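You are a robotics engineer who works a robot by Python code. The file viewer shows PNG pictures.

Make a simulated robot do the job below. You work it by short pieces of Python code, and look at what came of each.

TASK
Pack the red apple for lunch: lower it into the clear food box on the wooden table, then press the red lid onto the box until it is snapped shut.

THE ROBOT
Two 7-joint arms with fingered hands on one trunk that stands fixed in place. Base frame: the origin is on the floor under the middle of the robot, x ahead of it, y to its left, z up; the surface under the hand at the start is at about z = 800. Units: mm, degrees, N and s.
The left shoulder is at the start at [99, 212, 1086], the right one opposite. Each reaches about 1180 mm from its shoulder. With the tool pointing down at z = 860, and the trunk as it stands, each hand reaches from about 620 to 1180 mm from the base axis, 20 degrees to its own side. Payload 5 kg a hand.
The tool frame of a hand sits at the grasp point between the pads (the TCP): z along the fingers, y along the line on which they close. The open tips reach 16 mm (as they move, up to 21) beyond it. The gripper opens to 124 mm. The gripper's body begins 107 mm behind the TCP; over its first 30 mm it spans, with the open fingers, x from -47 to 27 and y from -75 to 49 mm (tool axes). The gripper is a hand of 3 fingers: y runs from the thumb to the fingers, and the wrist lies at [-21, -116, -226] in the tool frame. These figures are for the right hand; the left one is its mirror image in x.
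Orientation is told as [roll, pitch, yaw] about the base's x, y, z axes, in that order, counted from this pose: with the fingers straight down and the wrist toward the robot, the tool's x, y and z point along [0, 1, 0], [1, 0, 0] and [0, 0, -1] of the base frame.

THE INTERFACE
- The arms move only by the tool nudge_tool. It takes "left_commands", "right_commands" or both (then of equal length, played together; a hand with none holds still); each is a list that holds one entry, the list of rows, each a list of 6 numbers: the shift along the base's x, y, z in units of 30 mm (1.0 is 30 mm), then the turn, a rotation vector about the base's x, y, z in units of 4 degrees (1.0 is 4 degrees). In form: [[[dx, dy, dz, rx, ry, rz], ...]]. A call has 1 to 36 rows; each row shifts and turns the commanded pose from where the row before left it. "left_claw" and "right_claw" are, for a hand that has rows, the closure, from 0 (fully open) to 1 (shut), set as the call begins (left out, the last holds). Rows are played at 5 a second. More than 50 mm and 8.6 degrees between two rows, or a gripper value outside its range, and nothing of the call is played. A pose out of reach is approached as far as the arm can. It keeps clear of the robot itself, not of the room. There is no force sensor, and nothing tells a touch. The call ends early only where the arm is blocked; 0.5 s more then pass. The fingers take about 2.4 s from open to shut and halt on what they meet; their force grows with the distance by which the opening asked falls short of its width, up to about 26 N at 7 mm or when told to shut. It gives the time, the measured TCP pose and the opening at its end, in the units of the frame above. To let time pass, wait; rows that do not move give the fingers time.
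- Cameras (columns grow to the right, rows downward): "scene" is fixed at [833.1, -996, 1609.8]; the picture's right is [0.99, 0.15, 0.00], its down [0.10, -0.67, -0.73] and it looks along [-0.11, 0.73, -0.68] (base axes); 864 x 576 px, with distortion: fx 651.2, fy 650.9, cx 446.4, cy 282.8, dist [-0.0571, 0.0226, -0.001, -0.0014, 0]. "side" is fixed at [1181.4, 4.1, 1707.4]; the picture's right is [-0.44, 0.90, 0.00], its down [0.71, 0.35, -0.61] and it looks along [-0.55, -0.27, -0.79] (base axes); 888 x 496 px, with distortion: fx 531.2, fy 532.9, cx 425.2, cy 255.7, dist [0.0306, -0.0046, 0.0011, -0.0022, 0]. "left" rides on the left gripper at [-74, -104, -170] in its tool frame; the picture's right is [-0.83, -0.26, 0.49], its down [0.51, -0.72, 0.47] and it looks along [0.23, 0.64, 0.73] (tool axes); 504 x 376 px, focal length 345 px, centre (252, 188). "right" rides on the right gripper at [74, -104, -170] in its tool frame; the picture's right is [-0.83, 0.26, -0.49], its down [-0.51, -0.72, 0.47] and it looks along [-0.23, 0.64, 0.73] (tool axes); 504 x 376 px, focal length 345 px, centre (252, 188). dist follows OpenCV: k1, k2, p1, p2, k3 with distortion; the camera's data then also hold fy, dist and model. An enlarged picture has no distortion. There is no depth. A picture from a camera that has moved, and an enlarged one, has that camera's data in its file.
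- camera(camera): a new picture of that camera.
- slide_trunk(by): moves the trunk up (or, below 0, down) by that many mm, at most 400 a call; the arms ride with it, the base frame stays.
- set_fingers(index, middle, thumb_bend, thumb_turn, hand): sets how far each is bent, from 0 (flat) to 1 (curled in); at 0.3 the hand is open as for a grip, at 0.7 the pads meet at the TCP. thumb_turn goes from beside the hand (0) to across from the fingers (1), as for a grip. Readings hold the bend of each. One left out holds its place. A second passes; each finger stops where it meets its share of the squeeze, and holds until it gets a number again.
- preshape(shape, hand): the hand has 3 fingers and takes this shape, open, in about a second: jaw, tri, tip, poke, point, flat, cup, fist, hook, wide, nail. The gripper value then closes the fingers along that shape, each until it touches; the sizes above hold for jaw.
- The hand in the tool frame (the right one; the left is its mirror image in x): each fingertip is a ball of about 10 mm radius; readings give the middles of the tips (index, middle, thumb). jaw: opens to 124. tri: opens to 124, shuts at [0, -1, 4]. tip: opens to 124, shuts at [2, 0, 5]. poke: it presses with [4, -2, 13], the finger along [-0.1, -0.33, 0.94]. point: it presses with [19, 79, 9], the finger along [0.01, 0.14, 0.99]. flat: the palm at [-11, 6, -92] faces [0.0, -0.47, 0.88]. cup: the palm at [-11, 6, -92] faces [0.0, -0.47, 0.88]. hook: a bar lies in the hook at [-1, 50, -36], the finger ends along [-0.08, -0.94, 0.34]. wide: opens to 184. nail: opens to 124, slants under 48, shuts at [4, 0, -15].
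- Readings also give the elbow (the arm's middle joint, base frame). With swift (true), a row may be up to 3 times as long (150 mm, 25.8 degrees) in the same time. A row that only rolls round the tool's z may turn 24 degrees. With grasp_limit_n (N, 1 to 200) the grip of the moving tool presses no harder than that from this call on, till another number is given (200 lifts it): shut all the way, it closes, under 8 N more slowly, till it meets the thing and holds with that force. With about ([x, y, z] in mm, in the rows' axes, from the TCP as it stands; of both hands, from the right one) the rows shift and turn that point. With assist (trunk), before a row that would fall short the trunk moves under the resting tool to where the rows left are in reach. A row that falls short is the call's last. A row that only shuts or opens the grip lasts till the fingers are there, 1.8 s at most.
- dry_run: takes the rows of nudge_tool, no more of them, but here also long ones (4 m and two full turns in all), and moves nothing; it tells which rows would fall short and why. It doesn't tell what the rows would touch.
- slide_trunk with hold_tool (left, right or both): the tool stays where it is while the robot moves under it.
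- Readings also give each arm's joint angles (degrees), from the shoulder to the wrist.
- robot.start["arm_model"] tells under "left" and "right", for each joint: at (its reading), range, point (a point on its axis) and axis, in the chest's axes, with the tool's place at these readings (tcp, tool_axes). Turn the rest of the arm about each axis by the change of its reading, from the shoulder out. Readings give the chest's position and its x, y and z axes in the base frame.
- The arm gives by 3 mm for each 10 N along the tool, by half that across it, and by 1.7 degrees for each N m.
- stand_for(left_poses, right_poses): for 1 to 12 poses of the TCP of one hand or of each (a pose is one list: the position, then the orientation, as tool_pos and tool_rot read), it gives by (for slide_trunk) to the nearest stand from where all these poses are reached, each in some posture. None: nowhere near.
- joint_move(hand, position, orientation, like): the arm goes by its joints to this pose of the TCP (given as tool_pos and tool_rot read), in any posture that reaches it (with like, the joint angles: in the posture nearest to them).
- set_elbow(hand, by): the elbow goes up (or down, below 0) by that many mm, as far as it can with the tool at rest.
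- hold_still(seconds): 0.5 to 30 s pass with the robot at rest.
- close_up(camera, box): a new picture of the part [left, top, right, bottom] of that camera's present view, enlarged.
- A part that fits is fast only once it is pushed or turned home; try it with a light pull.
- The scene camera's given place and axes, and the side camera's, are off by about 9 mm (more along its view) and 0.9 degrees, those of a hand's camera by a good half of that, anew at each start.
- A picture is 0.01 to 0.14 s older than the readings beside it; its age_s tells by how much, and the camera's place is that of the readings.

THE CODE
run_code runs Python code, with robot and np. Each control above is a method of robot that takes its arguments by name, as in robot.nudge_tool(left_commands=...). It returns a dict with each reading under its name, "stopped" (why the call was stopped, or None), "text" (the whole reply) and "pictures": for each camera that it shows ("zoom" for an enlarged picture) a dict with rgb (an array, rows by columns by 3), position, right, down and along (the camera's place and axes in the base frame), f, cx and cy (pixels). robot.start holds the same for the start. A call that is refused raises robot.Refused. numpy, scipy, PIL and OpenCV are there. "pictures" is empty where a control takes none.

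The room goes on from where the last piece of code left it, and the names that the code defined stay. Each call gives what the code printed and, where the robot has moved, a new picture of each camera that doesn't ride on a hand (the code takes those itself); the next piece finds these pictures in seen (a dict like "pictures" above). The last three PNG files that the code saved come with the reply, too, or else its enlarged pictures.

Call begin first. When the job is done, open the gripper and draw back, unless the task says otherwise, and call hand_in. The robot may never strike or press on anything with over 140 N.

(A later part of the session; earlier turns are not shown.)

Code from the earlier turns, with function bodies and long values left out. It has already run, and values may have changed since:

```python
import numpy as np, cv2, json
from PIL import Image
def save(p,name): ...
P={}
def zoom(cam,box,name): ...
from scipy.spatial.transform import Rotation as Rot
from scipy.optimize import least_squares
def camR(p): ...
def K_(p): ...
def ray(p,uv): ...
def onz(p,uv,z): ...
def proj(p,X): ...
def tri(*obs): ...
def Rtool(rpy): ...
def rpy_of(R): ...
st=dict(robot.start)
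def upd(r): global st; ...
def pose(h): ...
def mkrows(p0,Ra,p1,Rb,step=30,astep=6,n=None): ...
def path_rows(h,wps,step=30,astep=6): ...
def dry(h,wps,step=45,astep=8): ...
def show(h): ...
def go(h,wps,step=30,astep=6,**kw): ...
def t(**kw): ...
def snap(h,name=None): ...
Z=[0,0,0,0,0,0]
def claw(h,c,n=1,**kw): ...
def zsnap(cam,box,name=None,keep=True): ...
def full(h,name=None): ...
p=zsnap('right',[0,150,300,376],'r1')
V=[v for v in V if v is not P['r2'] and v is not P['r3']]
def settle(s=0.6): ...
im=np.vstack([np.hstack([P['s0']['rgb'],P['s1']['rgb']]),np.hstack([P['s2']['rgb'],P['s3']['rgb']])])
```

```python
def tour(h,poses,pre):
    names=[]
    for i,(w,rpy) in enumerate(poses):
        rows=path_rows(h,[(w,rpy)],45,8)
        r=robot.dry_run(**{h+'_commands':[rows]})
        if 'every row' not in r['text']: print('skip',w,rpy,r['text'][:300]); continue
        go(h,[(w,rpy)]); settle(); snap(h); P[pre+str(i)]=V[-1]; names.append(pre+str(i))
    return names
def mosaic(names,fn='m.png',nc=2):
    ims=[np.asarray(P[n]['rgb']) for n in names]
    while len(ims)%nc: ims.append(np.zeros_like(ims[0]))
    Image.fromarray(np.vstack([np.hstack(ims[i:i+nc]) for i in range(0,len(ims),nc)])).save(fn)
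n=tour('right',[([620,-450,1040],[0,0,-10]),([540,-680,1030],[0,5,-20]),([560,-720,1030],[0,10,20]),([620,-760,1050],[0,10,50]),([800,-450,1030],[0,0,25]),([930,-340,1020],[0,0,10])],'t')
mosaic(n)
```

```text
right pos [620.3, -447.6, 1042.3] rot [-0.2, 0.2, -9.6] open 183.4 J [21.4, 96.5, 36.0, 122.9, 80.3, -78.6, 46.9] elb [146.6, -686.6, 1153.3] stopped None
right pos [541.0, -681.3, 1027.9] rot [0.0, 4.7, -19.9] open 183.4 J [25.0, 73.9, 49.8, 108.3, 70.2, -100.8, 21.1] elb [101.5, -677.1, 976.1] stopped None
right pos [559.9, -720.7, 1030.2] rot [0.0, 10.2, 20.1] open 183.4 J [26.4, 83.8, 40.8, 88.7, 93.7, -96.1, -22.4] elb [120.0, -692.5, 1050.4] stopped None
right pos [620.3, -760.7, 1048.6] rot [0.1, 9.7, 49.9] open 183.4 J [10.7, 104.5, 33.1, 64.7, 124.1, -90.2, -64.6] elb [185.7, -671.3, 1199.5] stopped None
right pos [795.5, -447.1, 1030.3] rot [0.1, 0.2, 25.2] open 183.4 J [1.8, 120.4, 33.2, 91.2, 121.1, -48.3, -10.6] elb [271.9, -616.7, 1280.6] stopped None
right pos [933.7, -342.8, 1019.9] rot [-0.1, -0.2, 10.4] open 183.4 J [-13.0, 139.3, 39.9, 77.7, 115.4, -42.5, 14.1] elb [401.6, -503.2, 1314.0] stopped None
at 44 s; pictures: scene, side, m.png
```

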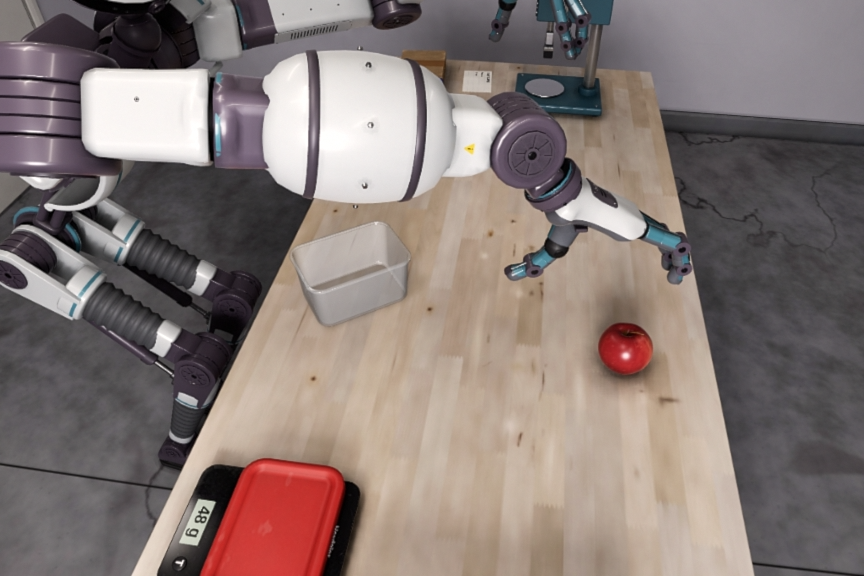

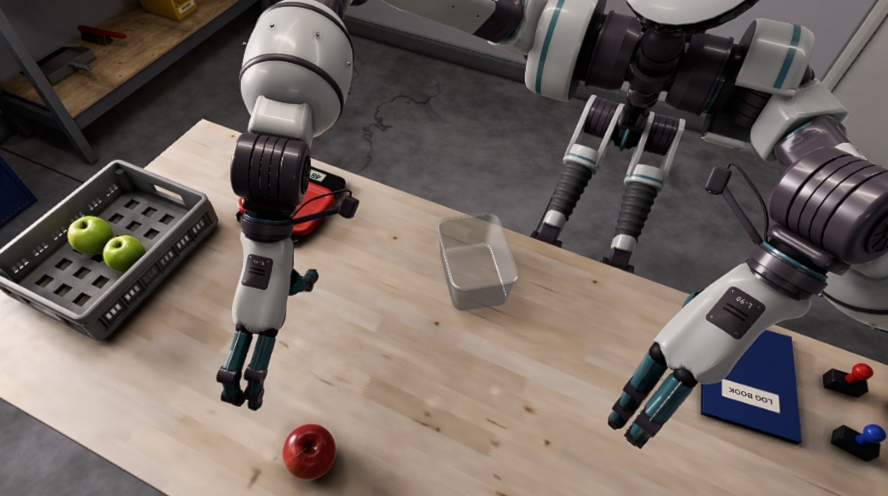

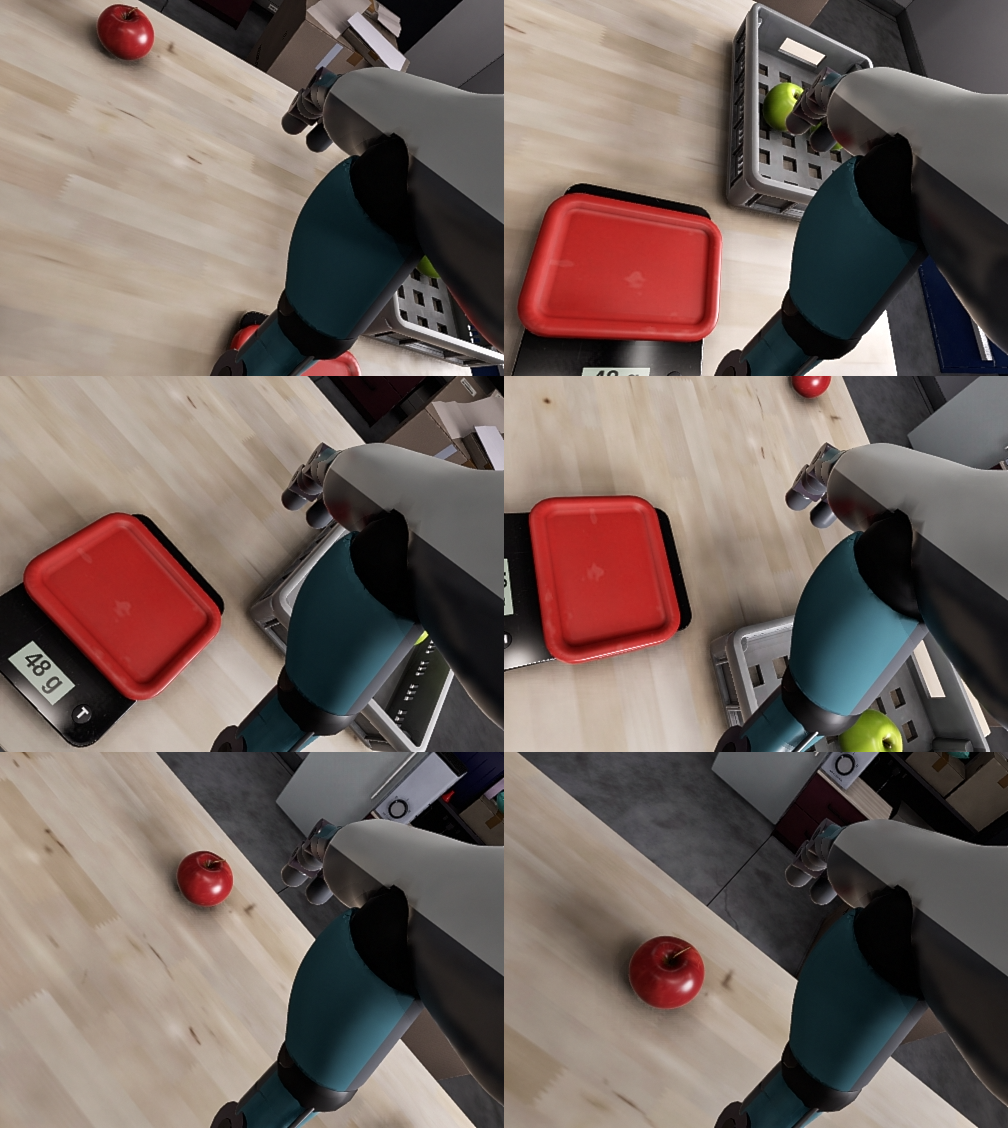

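```python
n=tour('left',[([720,40,1080],[0,0,-45]),([660,-60,1050],[0,0,-70]),([600,-100,1050],[10,10,-40]),([720,-60,1050],[0,0,-100])],'u')
mosaic(n)
```

```text
left pos [722.2, 34.8, 1081.8] rot [-0.2, 0.1, -44.9] open 123.7 J [115.8, 33.4, -47.8, 107.3, 76.9, -93.1, 21.1] elb [509.3, 454.0, 1038.4] stopped None
left pos [658.2, -60.7, 1049.7] rot [0.4, 0.3, -70.0] open 123.7 J [113.7, 26.0, -49.5, 109.3, 84.3, -90.2, 7.2] elb [536.5, 397.2, 1015.6] stopped None
left pos [600.6, -99.1, 1049.8] rot [10.3, 9.9, -40.0] open 123.7 J [129.3, 20.4, -67.0, 115.5, 75.7, -101.0, 46.4] elb [556.7, 345.4, 1128.7] stopped None
left pos [720.5, -58.1, 1053.2] rot [-0.1, 0.0, -99.7] open 123.7 J [117.7, 22.1, -53.9, 88.7, 102.2, -91.8, -31.5] elb [548.7, 363.3, 1047.5] stopped None
at 54 s; pictures: scene, side, m.png
```

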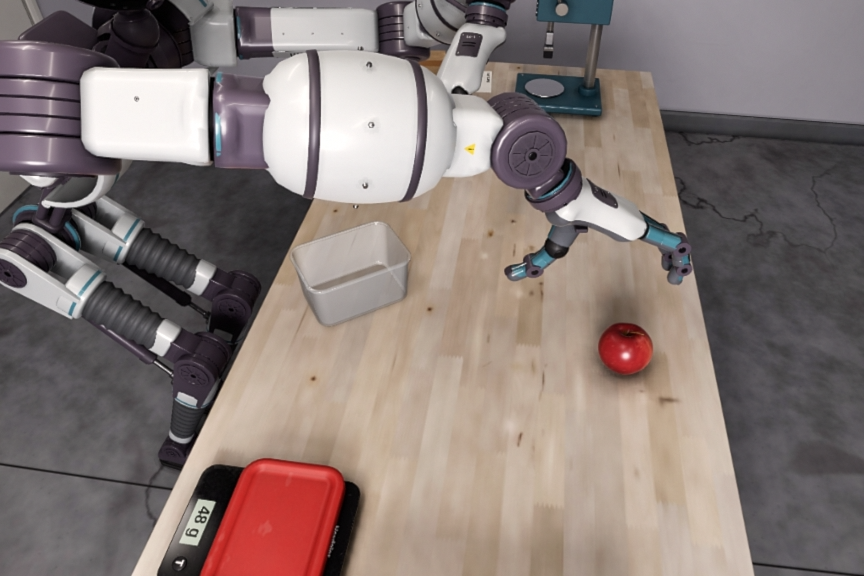

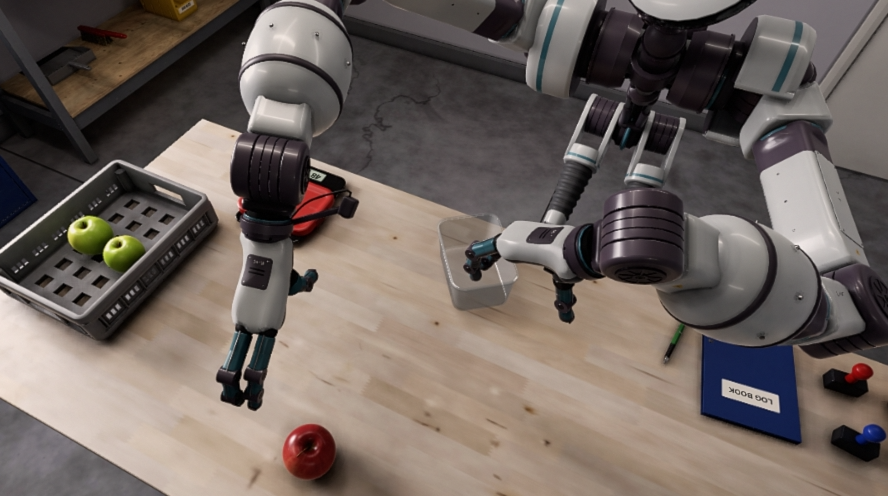

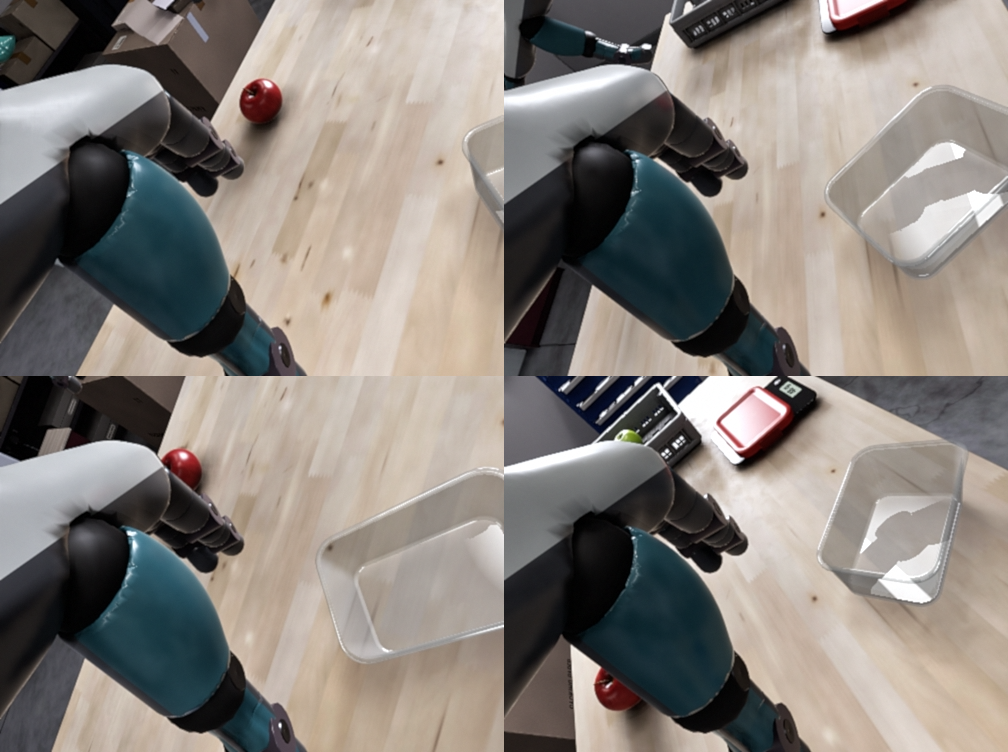

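```python
import time,pickle
CAL={c:np.zeros(6) for c in('scene','side','left','right')}  # rotvec(deg) and shift(mm), camera frame
def cor(p,cal=None,extra=None):
    c=(CAL if cal is None else cal)[p['cam']]
    if extra is not None: c=c+extra
    R=p.get('_R')
    if R is None: R=p['_R']=camR(p)
    R2=R@Rot.from_rotvec(c[:3],degrees=True).as_matrix()
    q=dict(p); q['position']=np.array(p['position'],float)+R@c[3:]; q['right'],q['down'],q['along']=R2.T; q['_R']=R2
    return q
def fproj(q,X):
    R=q['_R'] if '_R' in q else camR(q)
    Xc=(np.atleast_2d(X)-q['position'])@R
    z=np.where(Xc[:,2]>1,Xc[:,2],np.nan)
    x=Xc[:,0]/z;y=Xc[:,1]/z
    if q.get('dist') is not None:
        k1,k2,p1,p2,k3=q['dist'];r2=x*x+y*y;g=1+k1*r2+k2*r2*r2
        x,y=x*g+2*p1*x*y+p2*(r2+2*x*x),y*g+p1*(r2+2*y*y)+2*p2*x*y
    return np.c_[q['f']*x+q['cx'],q.get('fy',q['f'])*y+q['cy']]
X0,X1,Y0,Y1=410,1165,-900,450
gx,gy=np.meshgrid(np.arange(X0,X1),np.arange(Y0,Y1),indexing='ij')
ZT=800.
def ortho(q,z=None):
    G=np.c_[gx.ravel(),gy.ravel(),np.full(gx.size,ZT if z is None else z)]
    uv=np.nan_to_num(fproj(q,G),nan=-99).reshape(*gx.shape,2).astype(np.float32)
    rgb=np.asarray(q['rgb']).astype(np.uint8)
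    hsv=cv2.cvtColor(cv2.GaussianBlur(rgb,(0,0),1.5),cv2.COLOR_RGB2HSV)
    m=((hsv[...,0]>=4)&(hsv[...,0]<=25)&(hsv[...,1]>18)&(hsv[...,1]<190)&(hsv[...,2]>60)).astype(np.uint8)
    m=cv2.morphologyEx(m,cv2.MORPH_CLOSE,np.ones((7,7),np.uint8))
    # mask out the box
    a=np.radians(36);B=[]
    for sx in(-100,100):
        for sy in(-76,76):
            for zz in(795,900): B.append([549+sx*np.cos(a)-sy*np.sin(a),-191+sx*np.sin(a)+sy*np.cos(a),zz])
    b=fproj(q,np.array(B))
    if np.isfinite(b).all() and np.abs(b).max()<1e5: cv2.fillConvexPoly(m,cv2.convexHull(b.astype(np.int32)),0)
    m=cv2.erode(m,np.ones((5,5),np.uint8)); m[:2]=0;m[-2:]=0;m[:,:2]=0;m[:,-2:]=0
    g=np.log(rgb.astype(np.float32).mean(2)+10)
    o=cv2.remap(g,uv[...,0],uv[...,1],cv2.INTER_LINEAR); mo=cv2.remap(m,uv[...,0],uv[...,1],cv2.INTER_NEAREST).astype(np.float32)
    lo=cv2.GaussianBlur(o*mo,(0,0),7)/(cv2.GaussianBlur(mo,(0,0),7)+1e-6)
    return cv2.GaussianBlur((o-lo)*mo,(0,0),1.3),mo
def build(rad,H=20,thr=0.75):
    Q=[cor(v) for v in V];O=[ortho(q) for q in Q]
    ME=[cv2.erode(m,np.ones((2*H+1,2*H+1),np.uint8)) for _,m in O]
    cands=[]
    for i,(o,m) in enumerate(O):
        e=cv2.cornerMinEigenVal(o,15,3)*ME[i]
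        pk=(e==cv2.dilate(e,np.ones((25,25),np.uint8)))&(e>2e-5)
        for a,b in zip(*np.nonzero(pk)): cands.append((e[a,b],i,a,b))
    cands.sort(reverse=True);tr=[];used=[]
    for e,i,a,b in cands:
        if min(a,b)<H+rad+1 or a>gx.shape[0]-H-rad-2 or b>gx.shape[1]-H-rad-2: continue
        if any(abs(a-u)<16 and abs(b-w)<16 for u,w in used): continue
        T=O[i][0][a-H:a+H+1,b-H:b+H+1];obs=[(i,fproj(Q[i],[[X0+a,Y0+b,ZT]])[0])]
        for j,(o,m) in enumerate(O):
            if j==i or ME[j][a,b]==0: continue
            c=cv2.matchTemplate(o[a-H-rad:a+H+rad+1,b-H-rad:b+H+rad+1],T,cv2.TM_CCOEFF_NORMED)
            u,w=np.unravel_index(c.argmax(),c.shape)
            if c[u,w]<thr or min(u,w)==0 or max(u,w)==2*rad or ME[j][a+u-rad,b+w-rad]==0: continue
            du=.5*(c[u-1,w]-c[u+1,w])/(c[u-1,w]-2*c[u,w]+c[u+1,w]);dw=.5*(c[u,w-1]-c[u,w+1])/(c[u,w-1]-2*c[u,w]+c[u,w+1])
            obs.append((j,fproj(Q[j],[[X0+a+u-rad+du,Y0+b+w-rad+dw,ZT]])[0]))
        if len(obs)>=3: tr.append(obs);used.append((a,b))
    return tr
t0=time.time();TR=build(28);print(len(V),len(TR),sum(map(len,TR)),time.time()-t0)
cnt=np.zeros(len(V),int)
for o in TR:
    for j,_ in o: cnt[j]+=1
print([(v['cam'],c) for v,c in zip(V,cnt.tolist())])
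```

```text
32 182 1255 9.349103689193726
[('left', 38), ('right', 76), ('right', 76), ('left', 43), ('scene', 8), ('scene', 2), ('scene', 10), ('scene', 13), ('scene', 60), ('scene', 34), ('side', 18), ('side', 1), ('side', 65), ('side', 27), ('side', 0), ('right', 23), ('right', 72), ('right', 25), ('right', 45), ('right', 52), ('right', 47), ('right', 74), ('right', 63), ('right', 40), ('right', 43), ('right', 52), ('right', 61), ('right', 19), ('left', 68), ('left', 51), ('left', 38), ('left', 11)]
at 54 s; pictures: none, as the robot has not moved
```

```python
from scipy.sparse import lil_matrix
cams=['scene','side','left','right']
def BA(TR,out=None):
    global ZT,CAL,EX
    nV=len(V);nT=len(TR)
    pts=np.array([np.median([onz(cor(V[j]),uv,ZT)[:2] for j,uv in o],0) for o in TR])
    byv=[[(k,uv) for k,o in enumerate(TR) for j,uv in o if j==i] for i in range(nV)]
    idx=[np.array([k for k,_ in b],int) for b in byv];uvs=[np.array([u for _,u in b]).reshape(-1,2) for b in byv]
    hand=[i for i in range(nV) if V[i]['cam'] in('left','right')]
    # one pose error for each distinct hand pose
    keys={};hid={}
    for i in hand: hid[i]=keys.setdefault((V[i]['cam'],)+tuple(np.round(V[i]['position'],0)),len(keys))
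    nH=len(keys)
    x0=np.r_[np.concatenate([CAL[c] for c in cams]),ZT,np.zeros(6*nH),pts.ravel()]
    o2=25+6*nH
    def f(x):
        cal={c:x[6*i:6*i+6] for i,c in enumerate(cams)};Pn=np.c_[x[o2:].reshape(-1,2),np.full(nT,x[24])];r=[]
        for i in range(nV):
            if not len(idx[i]): continue
            q=cor(V[i],cal,x[25+6*hid[i]:31+6*hid[i]] if i in hid else None)
            dist=np.linalg.norm(Pn[idx[i]]-q['position'],axis=1)[:,None]
            e=(fproj(q,Pn[idx[i]])-uvs[i])*dist/q['f']/0.5
            r.append((e/np.sqrt(np.sqrt(1+(e**2).sum(1,keepdims=True)/1.0))).ravel())
        pr=[x[0:12]/np.tile([.6]*3+[7]*3,2),x[12:24]/np.tile([.4]*3+[4]*3,2),x[25:o2]/np.tile([.08]*3+[.4]*3,nH)]
        return np.concatenate(r+pr)
    m=len(f(x0));Sp=lil_matrix((m,len(x0)),dtype=int);row=0
    for i in range(nV):
        ci=cams.index(V[i]['cam'])
        for k in idx[i]:
            Sp[row:row+2,6*ci:6*ci+6]=1;Sp[row:row+2,24]=1;Sp[row:row+2,o2+2*k:o2+2*k+2]=1
            if i in hid: Sp[row:row+2,25+6*hid[i]:31+6*hid[i]]=1
            row+=2
    nobs=row
    for k in list(range(24))+list(range(25,o2)): Sp[row,k]=1;row+=1
    from scipy.optimize._numdiff import approx_derivative,group_columns
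    grp=group_columns(Sp);x=x0.copy()
    for it in range(25):
        r=f(x);J=approx_derivative(f,x,method='2-point',abs_step=1e-4,sparsity=(Sp,grp)).toarray()
        Hs=J.T@J+1e-6*np.eye(len(x));dx=-np.linalg.solve(Hs,J.T@r)
        s=1
        while (f(x+s*dx)**2).sum()>(r**2).sum() and s>1e-3: s/=2
        x+=s*dx
        if np.abs(s*dx[:25]).max()<2e-3: break
    sd=np.sqrt(np.diag(np.linalg.inv(Hs)))
    CAL={c:x[6*i:6*i+6].copy() for i,c in enumerate(cams)};ZT=x[24]
    for i in hid: V[i]['extra']=x[25+6*hid[i]:31+6*hid[i]].copy()
    r=f(x)[:nobs].reshape(-1,2);e=np.linalg.norm(r,axis=1)
    print('it',it,'ZT',ZT,sd[24],'res med',np.median(e)*.5,'frac>2',(e>2).mean())
    for i,c in enumerate(cams): print(c,CAL[c],sd[6*i:6*i+6])
    print('pose err rms',x[25:o2].reshape(-1,6).std(0))
t0=time.time();BA(TR);TR=build(5,thr=0.8);print(len(TR),sum(map(len,TR)));BA(TR);print(time.time()-t0)
```

```text
it 24 ZT 800.3897424501879 1.3593354438888636 res med 0.22152115270290917 frac>2 0.07171314741035857
scene [-0.24  0.52  0.75  0.94  0.93 17.98] [0.03 0.05 0.04 0.96 1.18 1.11]
side [ 0.05  0.44  0.09 -0.81 -1.19 -1.8 ] [0.06 0.06 0.04 1.19 1.37 1.19]
left [0.05 0.15 0.53 0.67 5.38 3.39] [0.05 0.05 0.05 0.8  0.74 1.  ]
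right [-0.07  0.02  0.08  2.46  6.23 -4.76] [0.04 0.04 0.04 0.67 0.67 1.02]
pose err rms [0.05 0.08 0.06 0.23 0.22 0.23]
150 1016
it 11 ZT 800.4666419802393 1.392749440800258 res med 0.2150479356134567 frac>2 0.03740157480314961
scene [-0.22  0.53  0.75  0.8   1.3  18.17] [0.03 0.05 0.04 0.95 1.21 1.12]
side [ 0.04  0.47  0.1  -1.34 -1.25 -1.82] [0.06 0.06 0.04 1.14 1.43 1.21]
left [0.04 0.15 0.57 0.57 5.19 3.51] [0.05 0.06 0.05 0.84 0.78 1.03]
right [-0.07  0.02  0.1   2.48  6.18 -4.76] [0.04 0.04 0.04 0.69 0.69 1.04]
pose err rms [0.05 0.08 0.04 0.22 0.21 0.24]
16.91676664352417
at 54 s; pictures: none, as the robot has not moved
```

```python
for k,c in [('z_lid_side','side'),('box_side','side'),('box_scene','scene'),('lid_scene','scene'),('scene0','scene'),('side0','side')]: P[k]=dict(P[k]);P[k]['cam']=c
def C(p):
    if isinstance(p,str): p=P[p]
    return cor(p,None,p.get('extra'))
def rrect(a,b,r,n=10,ns=0):
    pts=[];nr=[]
    cs=[(a-r,b-r),(-a+r,b-r),(-a+r,-b+r),(a-r,-b+r)]
    for k,(cx,cy) in enumerate(cs):
        for th in np.linspace(k*np.pi/2,(k+1)*np.pi/2,n):
            pts.append([cx+r*np.cos(th),cy+r*np.sin(th)]);nr.append([np.cos(th),np.sin(th)])
        if ns:
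            th=(k+1)*np.pi/2;nx=np.array(cs[(k+1)%4]);c0=np.array([cx,cy]);nn=np.array([np.cos(th),np.sin(th)])
            for s in np.linspace(0,1,ns+2)[1:-1]: pts.append(c0+(nx-c0)*s+r*nn);nr.append(nn)
    return np.array(pts),np.array(nr)
def place(xy,z,c,yaw,tilt=(0,0)):
    R=Rot.from_rotvec([tilt[0],tilt[1],0],degrees=True).as_matrix()@Rot.from_euler('z',yaw,degrees=True).as_matrix()
    return np.c_[xy,np.broadcast_to(z,len(xy))]@R.T+np.array(c)
def redmask(p):
    a=np.asarray(p['rgb']).astype(np.float32)
    return ((a[...,0]>1.9*a[...,1]+4)&(a[...,0]>1.7*a[...,2]+4)&(a[...,0]>25)).astype(np.uint8)
def contour_at(p,X):
    m=redmask(p);uv=fproj(C(p),[X])[0]
    cs,_=cv2.findContours(m,cv2.RETR_EXTERNAL,cv2.CHAIN_APPROX_NONE)
    cs=[c for c in cs if len(c)>40]
    c=max(cs,key=lambda c:cv2.pointPolygonTest(c,(float(uv[0]),float(uv[1])),True))[:,0].astype(float)
    h,w=m.shape
    return c[(c[:,0]>2)&(c[:,0]<w-3)&(c[:,1]>2)&(c[:,1]<h-3)]
def hulldist(uv,pts):
    H=cv2.convexHull(uv.astype(np.float32),returnPoints=False)[:,0];A=uv[H];B=np.roll(A,-1,0);d=B-A;L=np.linalg.norm(d,axis=1);k=L>1e-6;A=A[k];d=d[k]/L[k,None]
    n=np.c_[d[:,1],-d[:,0]];n*=np.sign(((A-A.mean(0))*n).sum(1))[:,None]
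    return (pts@n.T-(A*n).sum(1)).max(1)
def lidpts(s):
    a,b,r,h,f=s;L=[]
    xy,_=rrect(a,b,r);L.append(np.c_[xy,np.full(len(xy),-h)])
    for th in np.linspace(0,np.pi/2,5):
        i=f*(1-np.cos(th));xy,_=rrect(a-i,b-i,r-i);L.append(np.c_[xy,np.full(len(xy),-f+f*np.sin(th))])
    return np.vstack(L)
LV=['t1','t2','t3','z_lid_side','lid_scene','r1']
cont={n:contour_at(P[n],[575,-645,835])[::3] for n in LV}
def fl(x):
    L=lidpts(x[4:]);W=place(L[:,:2],L[:,2],[x[0],x[1],x[2]],x[3]);r=[]
    for n in LV:
        q=C(n);r.append((hulldist(fproj(q,W),cont[n])+0.5)*np.linalg.norm(x[:3]-q['position'])/q['f'])
    return np.concatenate(r)
s=least_squares(fl,[575,-645,838,90,92,68,22,15,4],loss='soft_l1',f_scale=0.4);LID=s.x;print('lid',LID,np.median(np.abs(s.fun)))
def overlay(p,Ws,name=None,scale=1,cols=[(0,255,0),(0,120,255),(255,255,0),(255,0,255)]):
    q=C(p);im=np.ascontiguousarray(np.asarray(q['rgb']).astype(np.uint8)).copy()
    if scale!=1: im=cv2.resize(im,None,fx=scale,fy=scale,interpolation=cv2.INTER_CUBIC)
    for k,W in enumerate(Ws):
        uv=(fproj(q,W)+.5)*scale-.5
        for u in uv:
            if np.isfinite(u).all() and abs(u).max()<5000: cv2.circle(im,(int(round(u[0]*16)),int(round(u[1]*16))),16,cols[k%4],-1,cv2.LINE_AA,4)
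    if name: Image.fromarray(im).save(name)
    return im
L=lidpts(LID[4:]);W=place(L[:,:2],L[:,2],LID[:3],LID[3]);overlay('z_lid_side',[W[:40],W[-40:]],'o1.png')
print('mark',tri((C('lid_scene'),(438,367)),(C('z_lid_side'),(416,231)),(C('r1'),(232,303))))
print('T',tri((C('lid_scene'),(112,506)),(C('z_lid_side'),(435,110)),(C('t2'),(82,714-376))))
# apple
AV=['scene0','side0','t0','t4','t5','u0','s3']
ac={n:contour_at(P[n],[1013,-282,840]) for n in AV}
th,ph=np.meshgrid(np.linspace(0,2*np.pi,40),np.linspace(0.05,3.1,24));U=np.c_[(np.sin(ph)*np.cos(th)).ravel(),(np.sin(ph)*np.sin(th)).ravel(),np.cos(ph).ravel()]
def fa(x):
    W=U*[x[3],x[3],x[4]]+x[:3]
    return np.concatenate([(hulldist(fproj(C(n),W),ac[n])+.5)*np.linalg.norm(x[:3]-P[n]['position'])/P[n]['f'] for n in AV])
s=least_squares(fa,[1013,-282,840,39,37],loss='soft_l1',f_scale=0.5);APP=s.x;print('apple',APP,np.median(np.abs(s.fun)))
for pr in [((262,386),(282,103)),((686,245),(348,376)),((565,75),(592,336)),((160,203),(500,77))]: print(tri((C('box_scene'),pr[0]),(C('box_side'),pr[1])))
```

```text
lid [ 568.53 -639.48  837.82   89.95   94.07   70.5    30.06   18.1     6.51] 0.433747756558742
mark (array([ 555.17, -641.41,  831.59]), [0.8, 0.7, 0.9])
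T (array([ 462.77, -695.83,  821.04]), [0.4, 0.1, 0.3])
apple [1012.89 -282.3   834.13   41.39   36.27] 0.6521509901816933
(array([ 521.35, -281.86,  891.38]), [0.5, 0.5])
(array([ 657.2 , -183.84,  888.47]), [0.4, 0.4])
(array([589.56, -89.6 , 891.26]), [1.2, 1.2])
(array([ 453.88, -188.49,  890.4 ]), [0.1, 0.1])
at 54 s; pictures: o1.png
```

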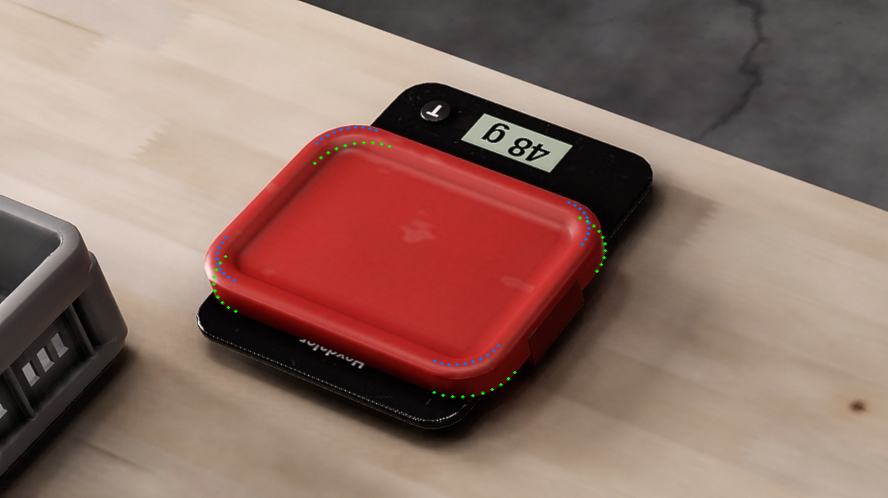

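```python
def rect_view(p,c,yaw,half=(110,90),res=0.45):
    u,v=np.meshgrid(np.arange(-half[0],half[0],res),np.arange(half[1],-half[1],-res))
    W=place(np.c_[u.ravel(),v.ravel()],0,c,yaw);q=C(p)
    uv=np.nan_to_num(fproj(q,W),nan=-9).reshape(*u.shape,2).astype(np.float32)
    return cv2.remap(np.asarray(q['rgb']).astype(np.uint8),uv[...,0],uv[...,1],cv2.INTER_CUBIC)
def rect_draw(im,xy,half=(110,90),res=0.45,col=(0,255,0)):
    for x,y in xy: cv2.circle(im,(int((x+half[0])/res*16),int((half[1]-y)/res*16)),14,col,-1,cv2.LINE_AA,4)
    return im
BV=['box_side','box_scene','r3z','s0','s1','s2','u1','u2','u3']
BOX=np.array([555.5,-186,890,35.9,90,66.5,26])
def boxsheet(names,fn):
    xy,_=rrect(*BOX[4:7],n=5,ns=6)
    ims=[rect_draw(rect_view(n,BOX[:3],BOX[3]),xy) for n in names]
    Image.fromarray(np.vstack([np.hstack(ims[i:i+3]) for i in range(0,len(ims),3)])).save(fn)
boxsheet(BV,'o1.png')
```

```text
at 54 s; pictures: o1.png
```

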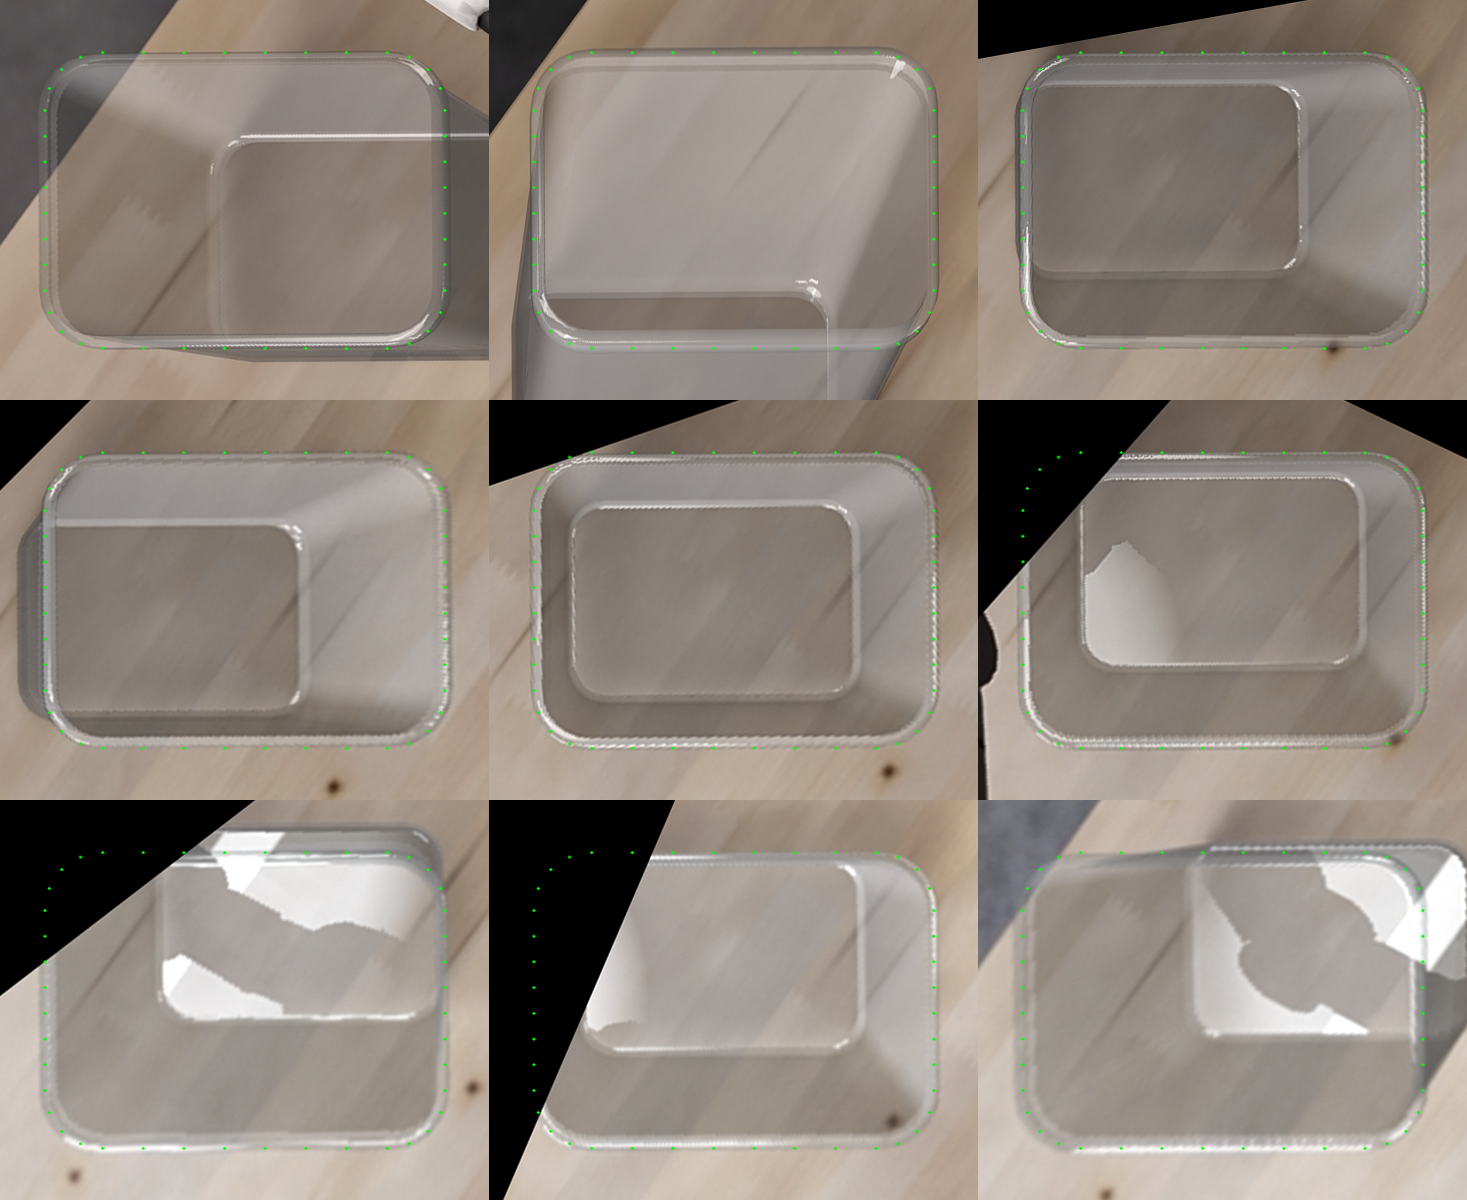

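```python
BOX=np.array([555.5,-186,890.5,35.9,91.7,66.5,26])
go('left',[([780,60,1120],[0,0,-60]),([820,150,1130],[0,0,-30])])
upd(robot.preshape(shape='jaw',hand='right'))
go('right',[([1013,-282,960],[0,0,10])]); claw('right',0.25,4); settle(); show('right')
def zoom_on(cam,X,w,name,keep=False):
    base=cor(dict(P['scene0'] if cam=='scene' else P['side0'])) if cam in('scene','side') else None
    if base is None:
        r=robot.camera(camera=cam);b=dict(r['pictures'][cam]);b['cam']=cam;base=cor(b)
    H,Wd=base['rgb'].shape[:2];u,v=fproj(base,[X])[0];pw=w*base['f']/np.linalg.norm(np.array(X)-base['position']);pw=min(pw,Wd);ph=pw*H/Wd
    l=np.clip(u-pw/2,0,Wd-pw);tp=np.clip(v-ph/2,0,H-ph)
    return zsnap(cam,[l,tp,l+pw,tp+ph],name,keep)
p=zoom_on('scene',[1000,-282,980],520,'h1')
def toolpts(h,pts):
    p,R=pose(h);return np.array(pts,float)@R.T+p
grid=[[0,y,z] for y in(-80,-70,0,70,80) for z in range(-120,20,10)]
overlay(p,[toolpts('right',grid),toolpts('right',st['right_fingertips'])],'h1.png',cols=[(0,255,0),(255,0,255)]*2)
```

```text
left pos [820.4, 148.3, 1127.1] rot [0.0, -0.2, -29.9] open 123.7 J [126.3, 40.6, -56.9, 93.1, 78.4, -88.4, 19.4] elb [483.2, 501.2, 1112.3] stopped None
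right pos [1017.0, -280.6, 960.0] rot [-0.1, -0.1, 10.0] open 121.6 J [-30.4, 146.0, 56.2, 63.7, 106.2, -45.6, 16.7] elb [485.6, -456.8, 1231.9] stopped None
0.25 91.6 [0.4, 0.4, 0.41, 0.99] [[7.6, 56.2, 4.8], [-15.8, 55.9, 5.2], [0.3, -56.7, 2.7]] 62.0
right pos [1015.3, -279.8, 961.2] rot [-0.1, -0.1, 10.0] open 91.6 J [-30.2, 145.9, 56.2, 63.8, 106.2, -45.7, 16.7] elb [485.1, -453.8, 1236.9] stopped None
at 63 s; pictures: scene, side, h1.png
```

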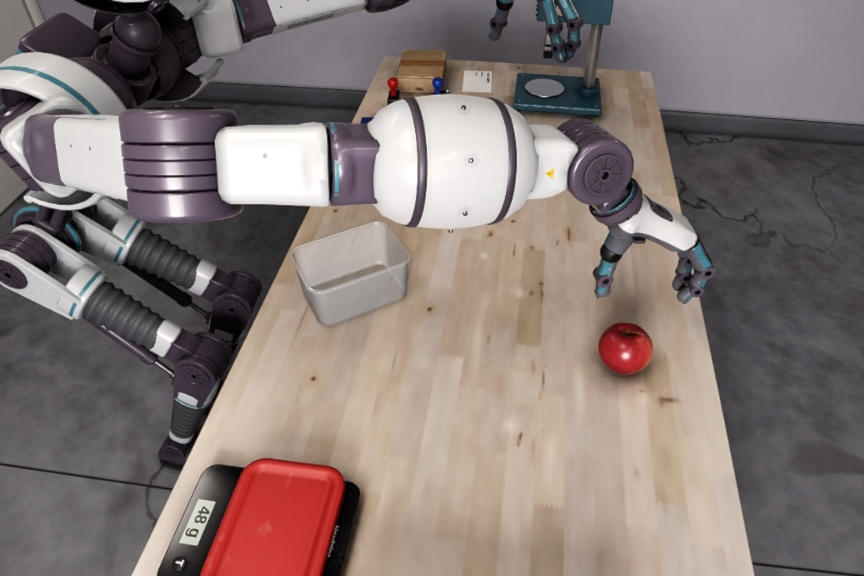

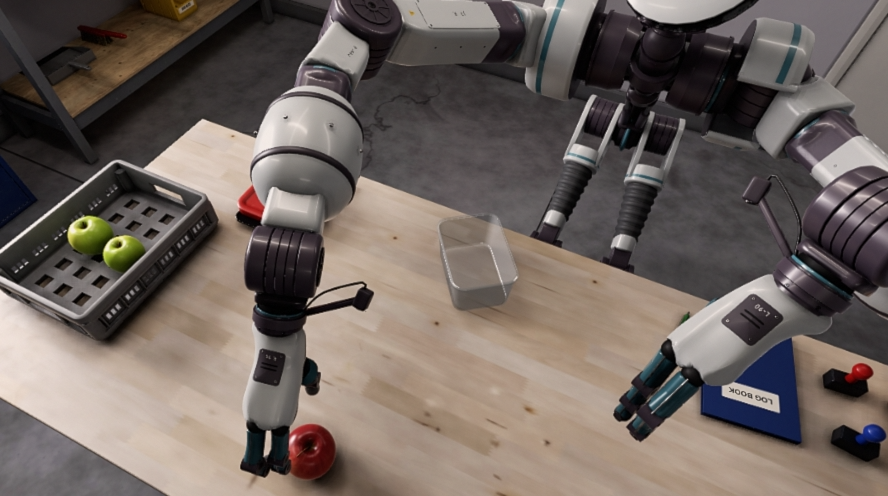

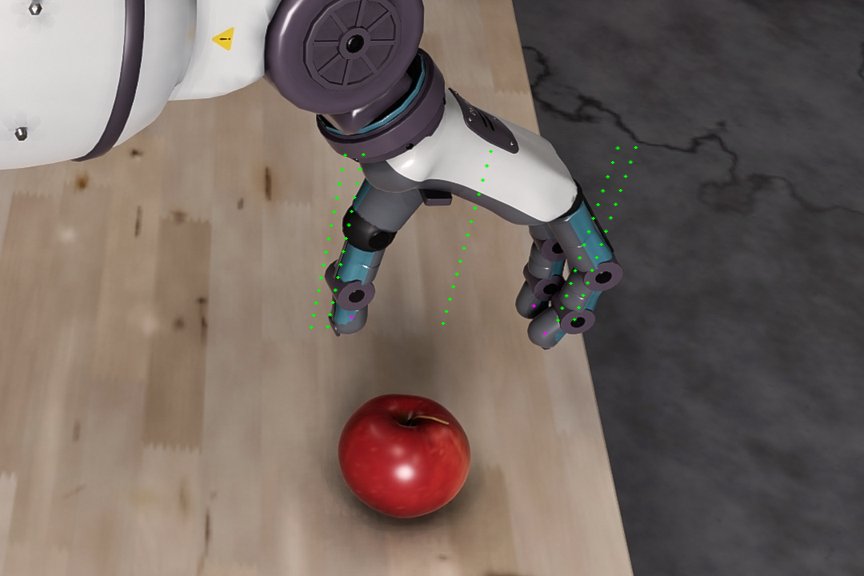

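```python
def on_tool_x(p,uv,h,x):
    o,v=ray(C(p),uv);c,R=pose(h);o=(o-c)@R;v=v@R;return o+v*(x-o[0])/v[0]
for n,uv,x in [('PIP',(603,276),-27),('PIPout',(623,274),-27),('DIP',(577,322),-26),('DIPout',(594,322),-26),('thumbIP',(355,295),-12),('thumbIPout',(337,295),-12),('thumbMCP out',(343,222),0),('th nail',(331,325),0)]:
    print(n,on_tool_x('h1',uv,'right',x))
dry('right',[([1013,-282,840],[0,0,10])])
```

```text
PIP [-27.    72.28 -49.66]
PIPout [-27.    83.39 -50.76]
DIP [-26.    67.38 -12.95]
DIPout [-26.    77.47 -12.55]
thumbIP [-12.   -61.74 -26.37]
thumbIPout [-12.   -72.32 -26.77]
thumbMCP out [  0.   -73.38 -71.97]
th nail [  0.   -67.93   9.01]
3 every row is in reach
right fingertips at the last pose, as now bent (base frame): [[1066.0, -267.0, 833.0], [1070.0, -290.0, 833.0], [956.0, -294.0, 836.0]]
at 63 s; pictures: scene, side
```

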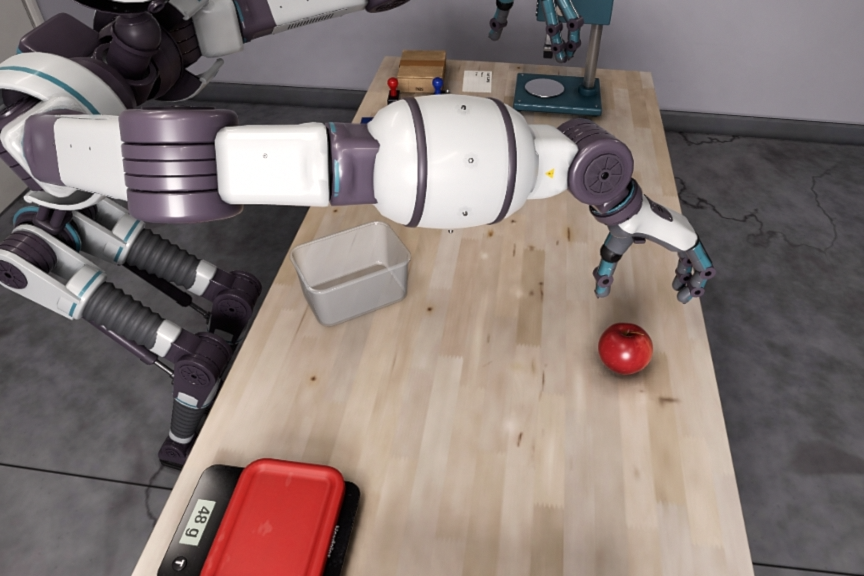

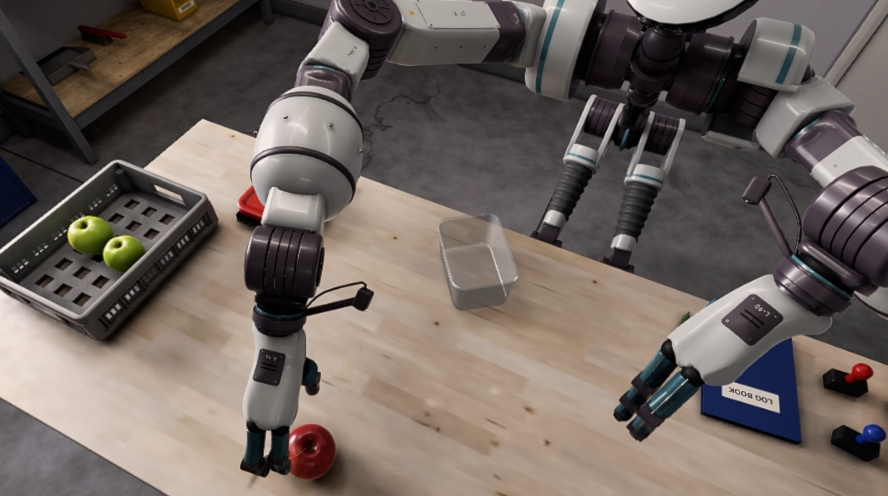

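```python
def fine(h,w,rpy,tol=0.6,atol=0.25,n=4,**kw):
    for i in range(n):
        p,R=pose(h);Rb=Rtool(rpy)
        if np.linalg.norm(p-w)<tol and Rot.from_matrix(Rb@R.T).magnitude()<np.radians(atol): break
        r=upd(robot.nudge_tool(**{h+'_commands':[mkrows(p,R,w,Rb,10,3)+[Z]]},**kw))
        if r['stopped']: print('STOP',r['stopped']);break
    show(h)
claw('right',0.0,3)
rpy=[0,0,10];g=np.array([1012.9,-282.3,840])+2*Rtool(rpy)[:,0]
go('right',[(g+[0,0,60],rpy)],step=15);fine('right',g+[0,0,60],rpy)
go('right',[(g,rpy)],step=10);fine('right',g,rpy)
zoom_on('scene',g,300,'h1');zoom_on('side',g,350,'h2');snap('right','h3');V.pop()
```

```text
0.0 119.2 [0.3, 0.3, 0.33, 0.97] [[9.1, 70.6, 3.9], [-16.7, 71.7, 5.4], [-0.2, -72.8, 2.1]] 64.0
right pos [1012.6, -282.6, 899.2] rot [-0.1, -0.1, 10.0] open 119.1 J [-34.2, 144.3, 57.5, 66.2, 101.0, -42.6, 19.9] elb [487.5, -467.5, 1202.4] stopped None
right pos [1012.6, -280.8, 900.3] rot [-0.1, -0.1, 10.1] open 119.1 J [-34.2, 144.5, 57.6, 66.0, 101.1, -42.7, 19.8] elb [487.7, -465.9, 1198.3] stopped None
right pos [1014.5, -279.9, 839.2] rot [-0.1, -0.1, 10.1] open 119.1 J [-37.8, 144.9, 56.0, 66.0, 99.2, -38.3, 21.7] elb [496.8, -464.6, 1175.4] stopped None
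right pos [1010.7, -281.9, 840.4] rot [-0.1, -0.1, 10.0] open 119.1 J [-37.6, 144.8, 55.9, 66.3, 99.1, -38.2, 21.8] elb [493.1, -463.5, 1172.1] stopped None
at 71 s; pictures: scene, side, h1.png, h2.png, h3.png
```

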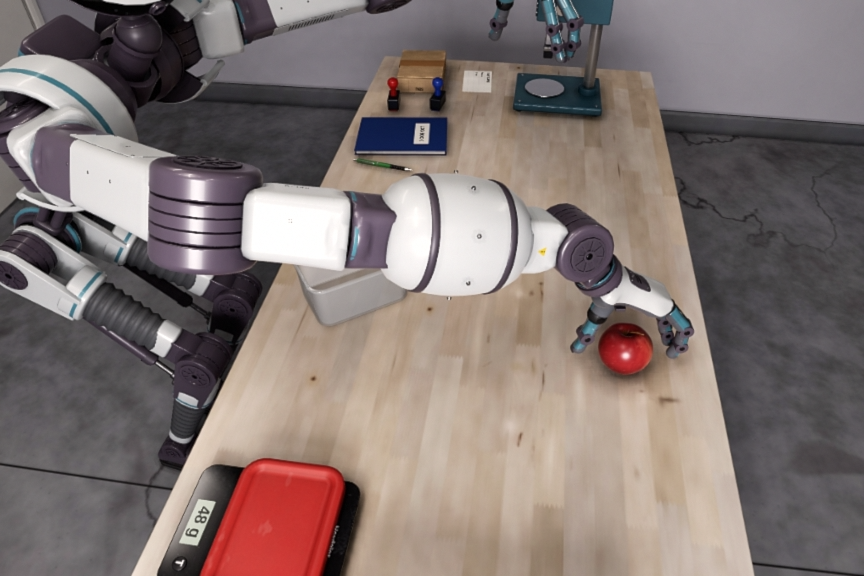

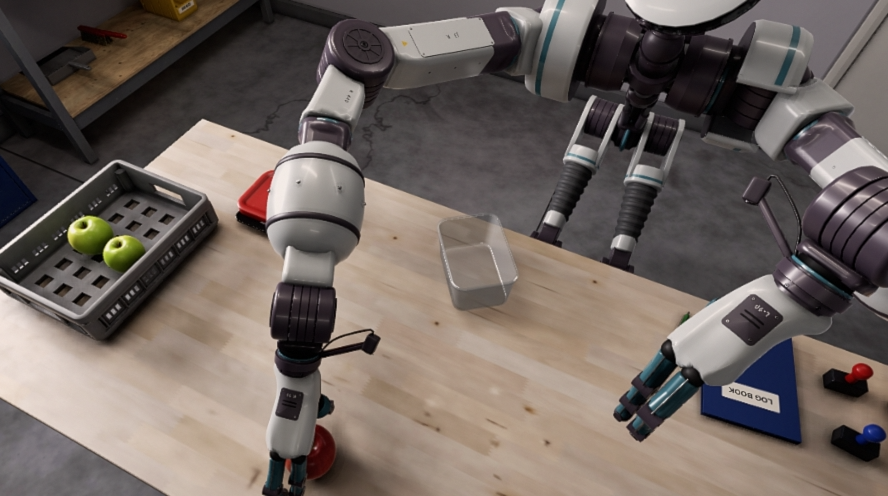

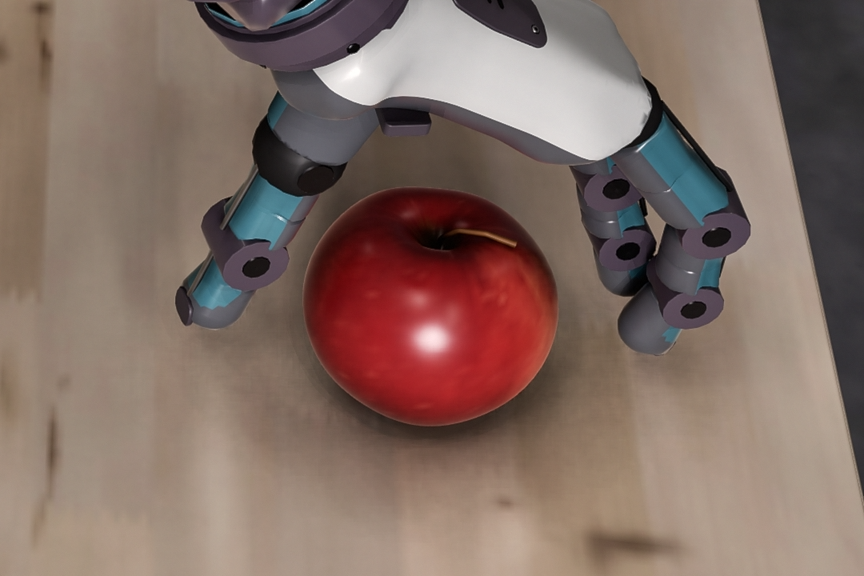

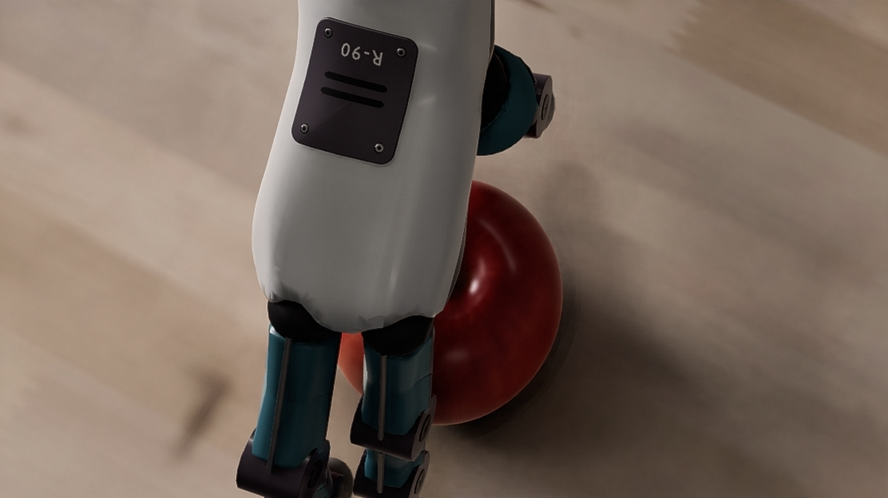

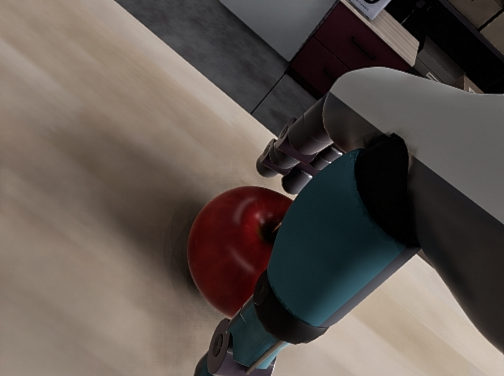

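```python
claw('right',0.2,3);claw('right',1.0,6,grasp_limit_n=14);show('right')
G0=pose('right');zoom_on('scene',g,300,'h1')
go('right',[(G0[0]+[0,0,50],rpy)],step=8);settle();print(st['right_opening'],st['right_fingertips'])
zoom_on('scene',g+[0,0,50],300,'h2');snap('right','h3');V.pop()
```

```text
0.2 99.2 [0.38, 0.38, 0.38, 0.98] [[9.1, 59.5, 4.7], [-16.3, 59.8, 5.2], [0.7, -60.7, 3.8]] 72.7
1.0 74.1 [0.46, 0.47, 0.46, 0.99] [[8.5, 47.0, 5.0], [-15.8, 45.9, 4.8], [0.4, -49.2, 4.2]] 75.1
right pos [1010.9, -282.0, 840.1] rot [-0.1, -0.1, 10.0] open 74.1 J [-37.6, 144.8, 55.9, 66.3, 99.0, -38.1, 21.9] elb [493.1, -463.5, 1172.1] stopped None
right pos [1012.0, -279.9, 889.5] rot [-0.1, -0.1, 10.0] open 74.1 J [-34.6, 144.5, 57.0, 66.2, 100.9, -41.8, 20.2] elb [490.9, -464.1, 1199.9] stopped None
74.1 [[8.5, 47.0, 5.0], [-15.8, 45.9, 4.8], [0.4, -49.2, 4.2]]
at 78 s; pictures: scene, side, h1.png, h2.png, h3.png
```

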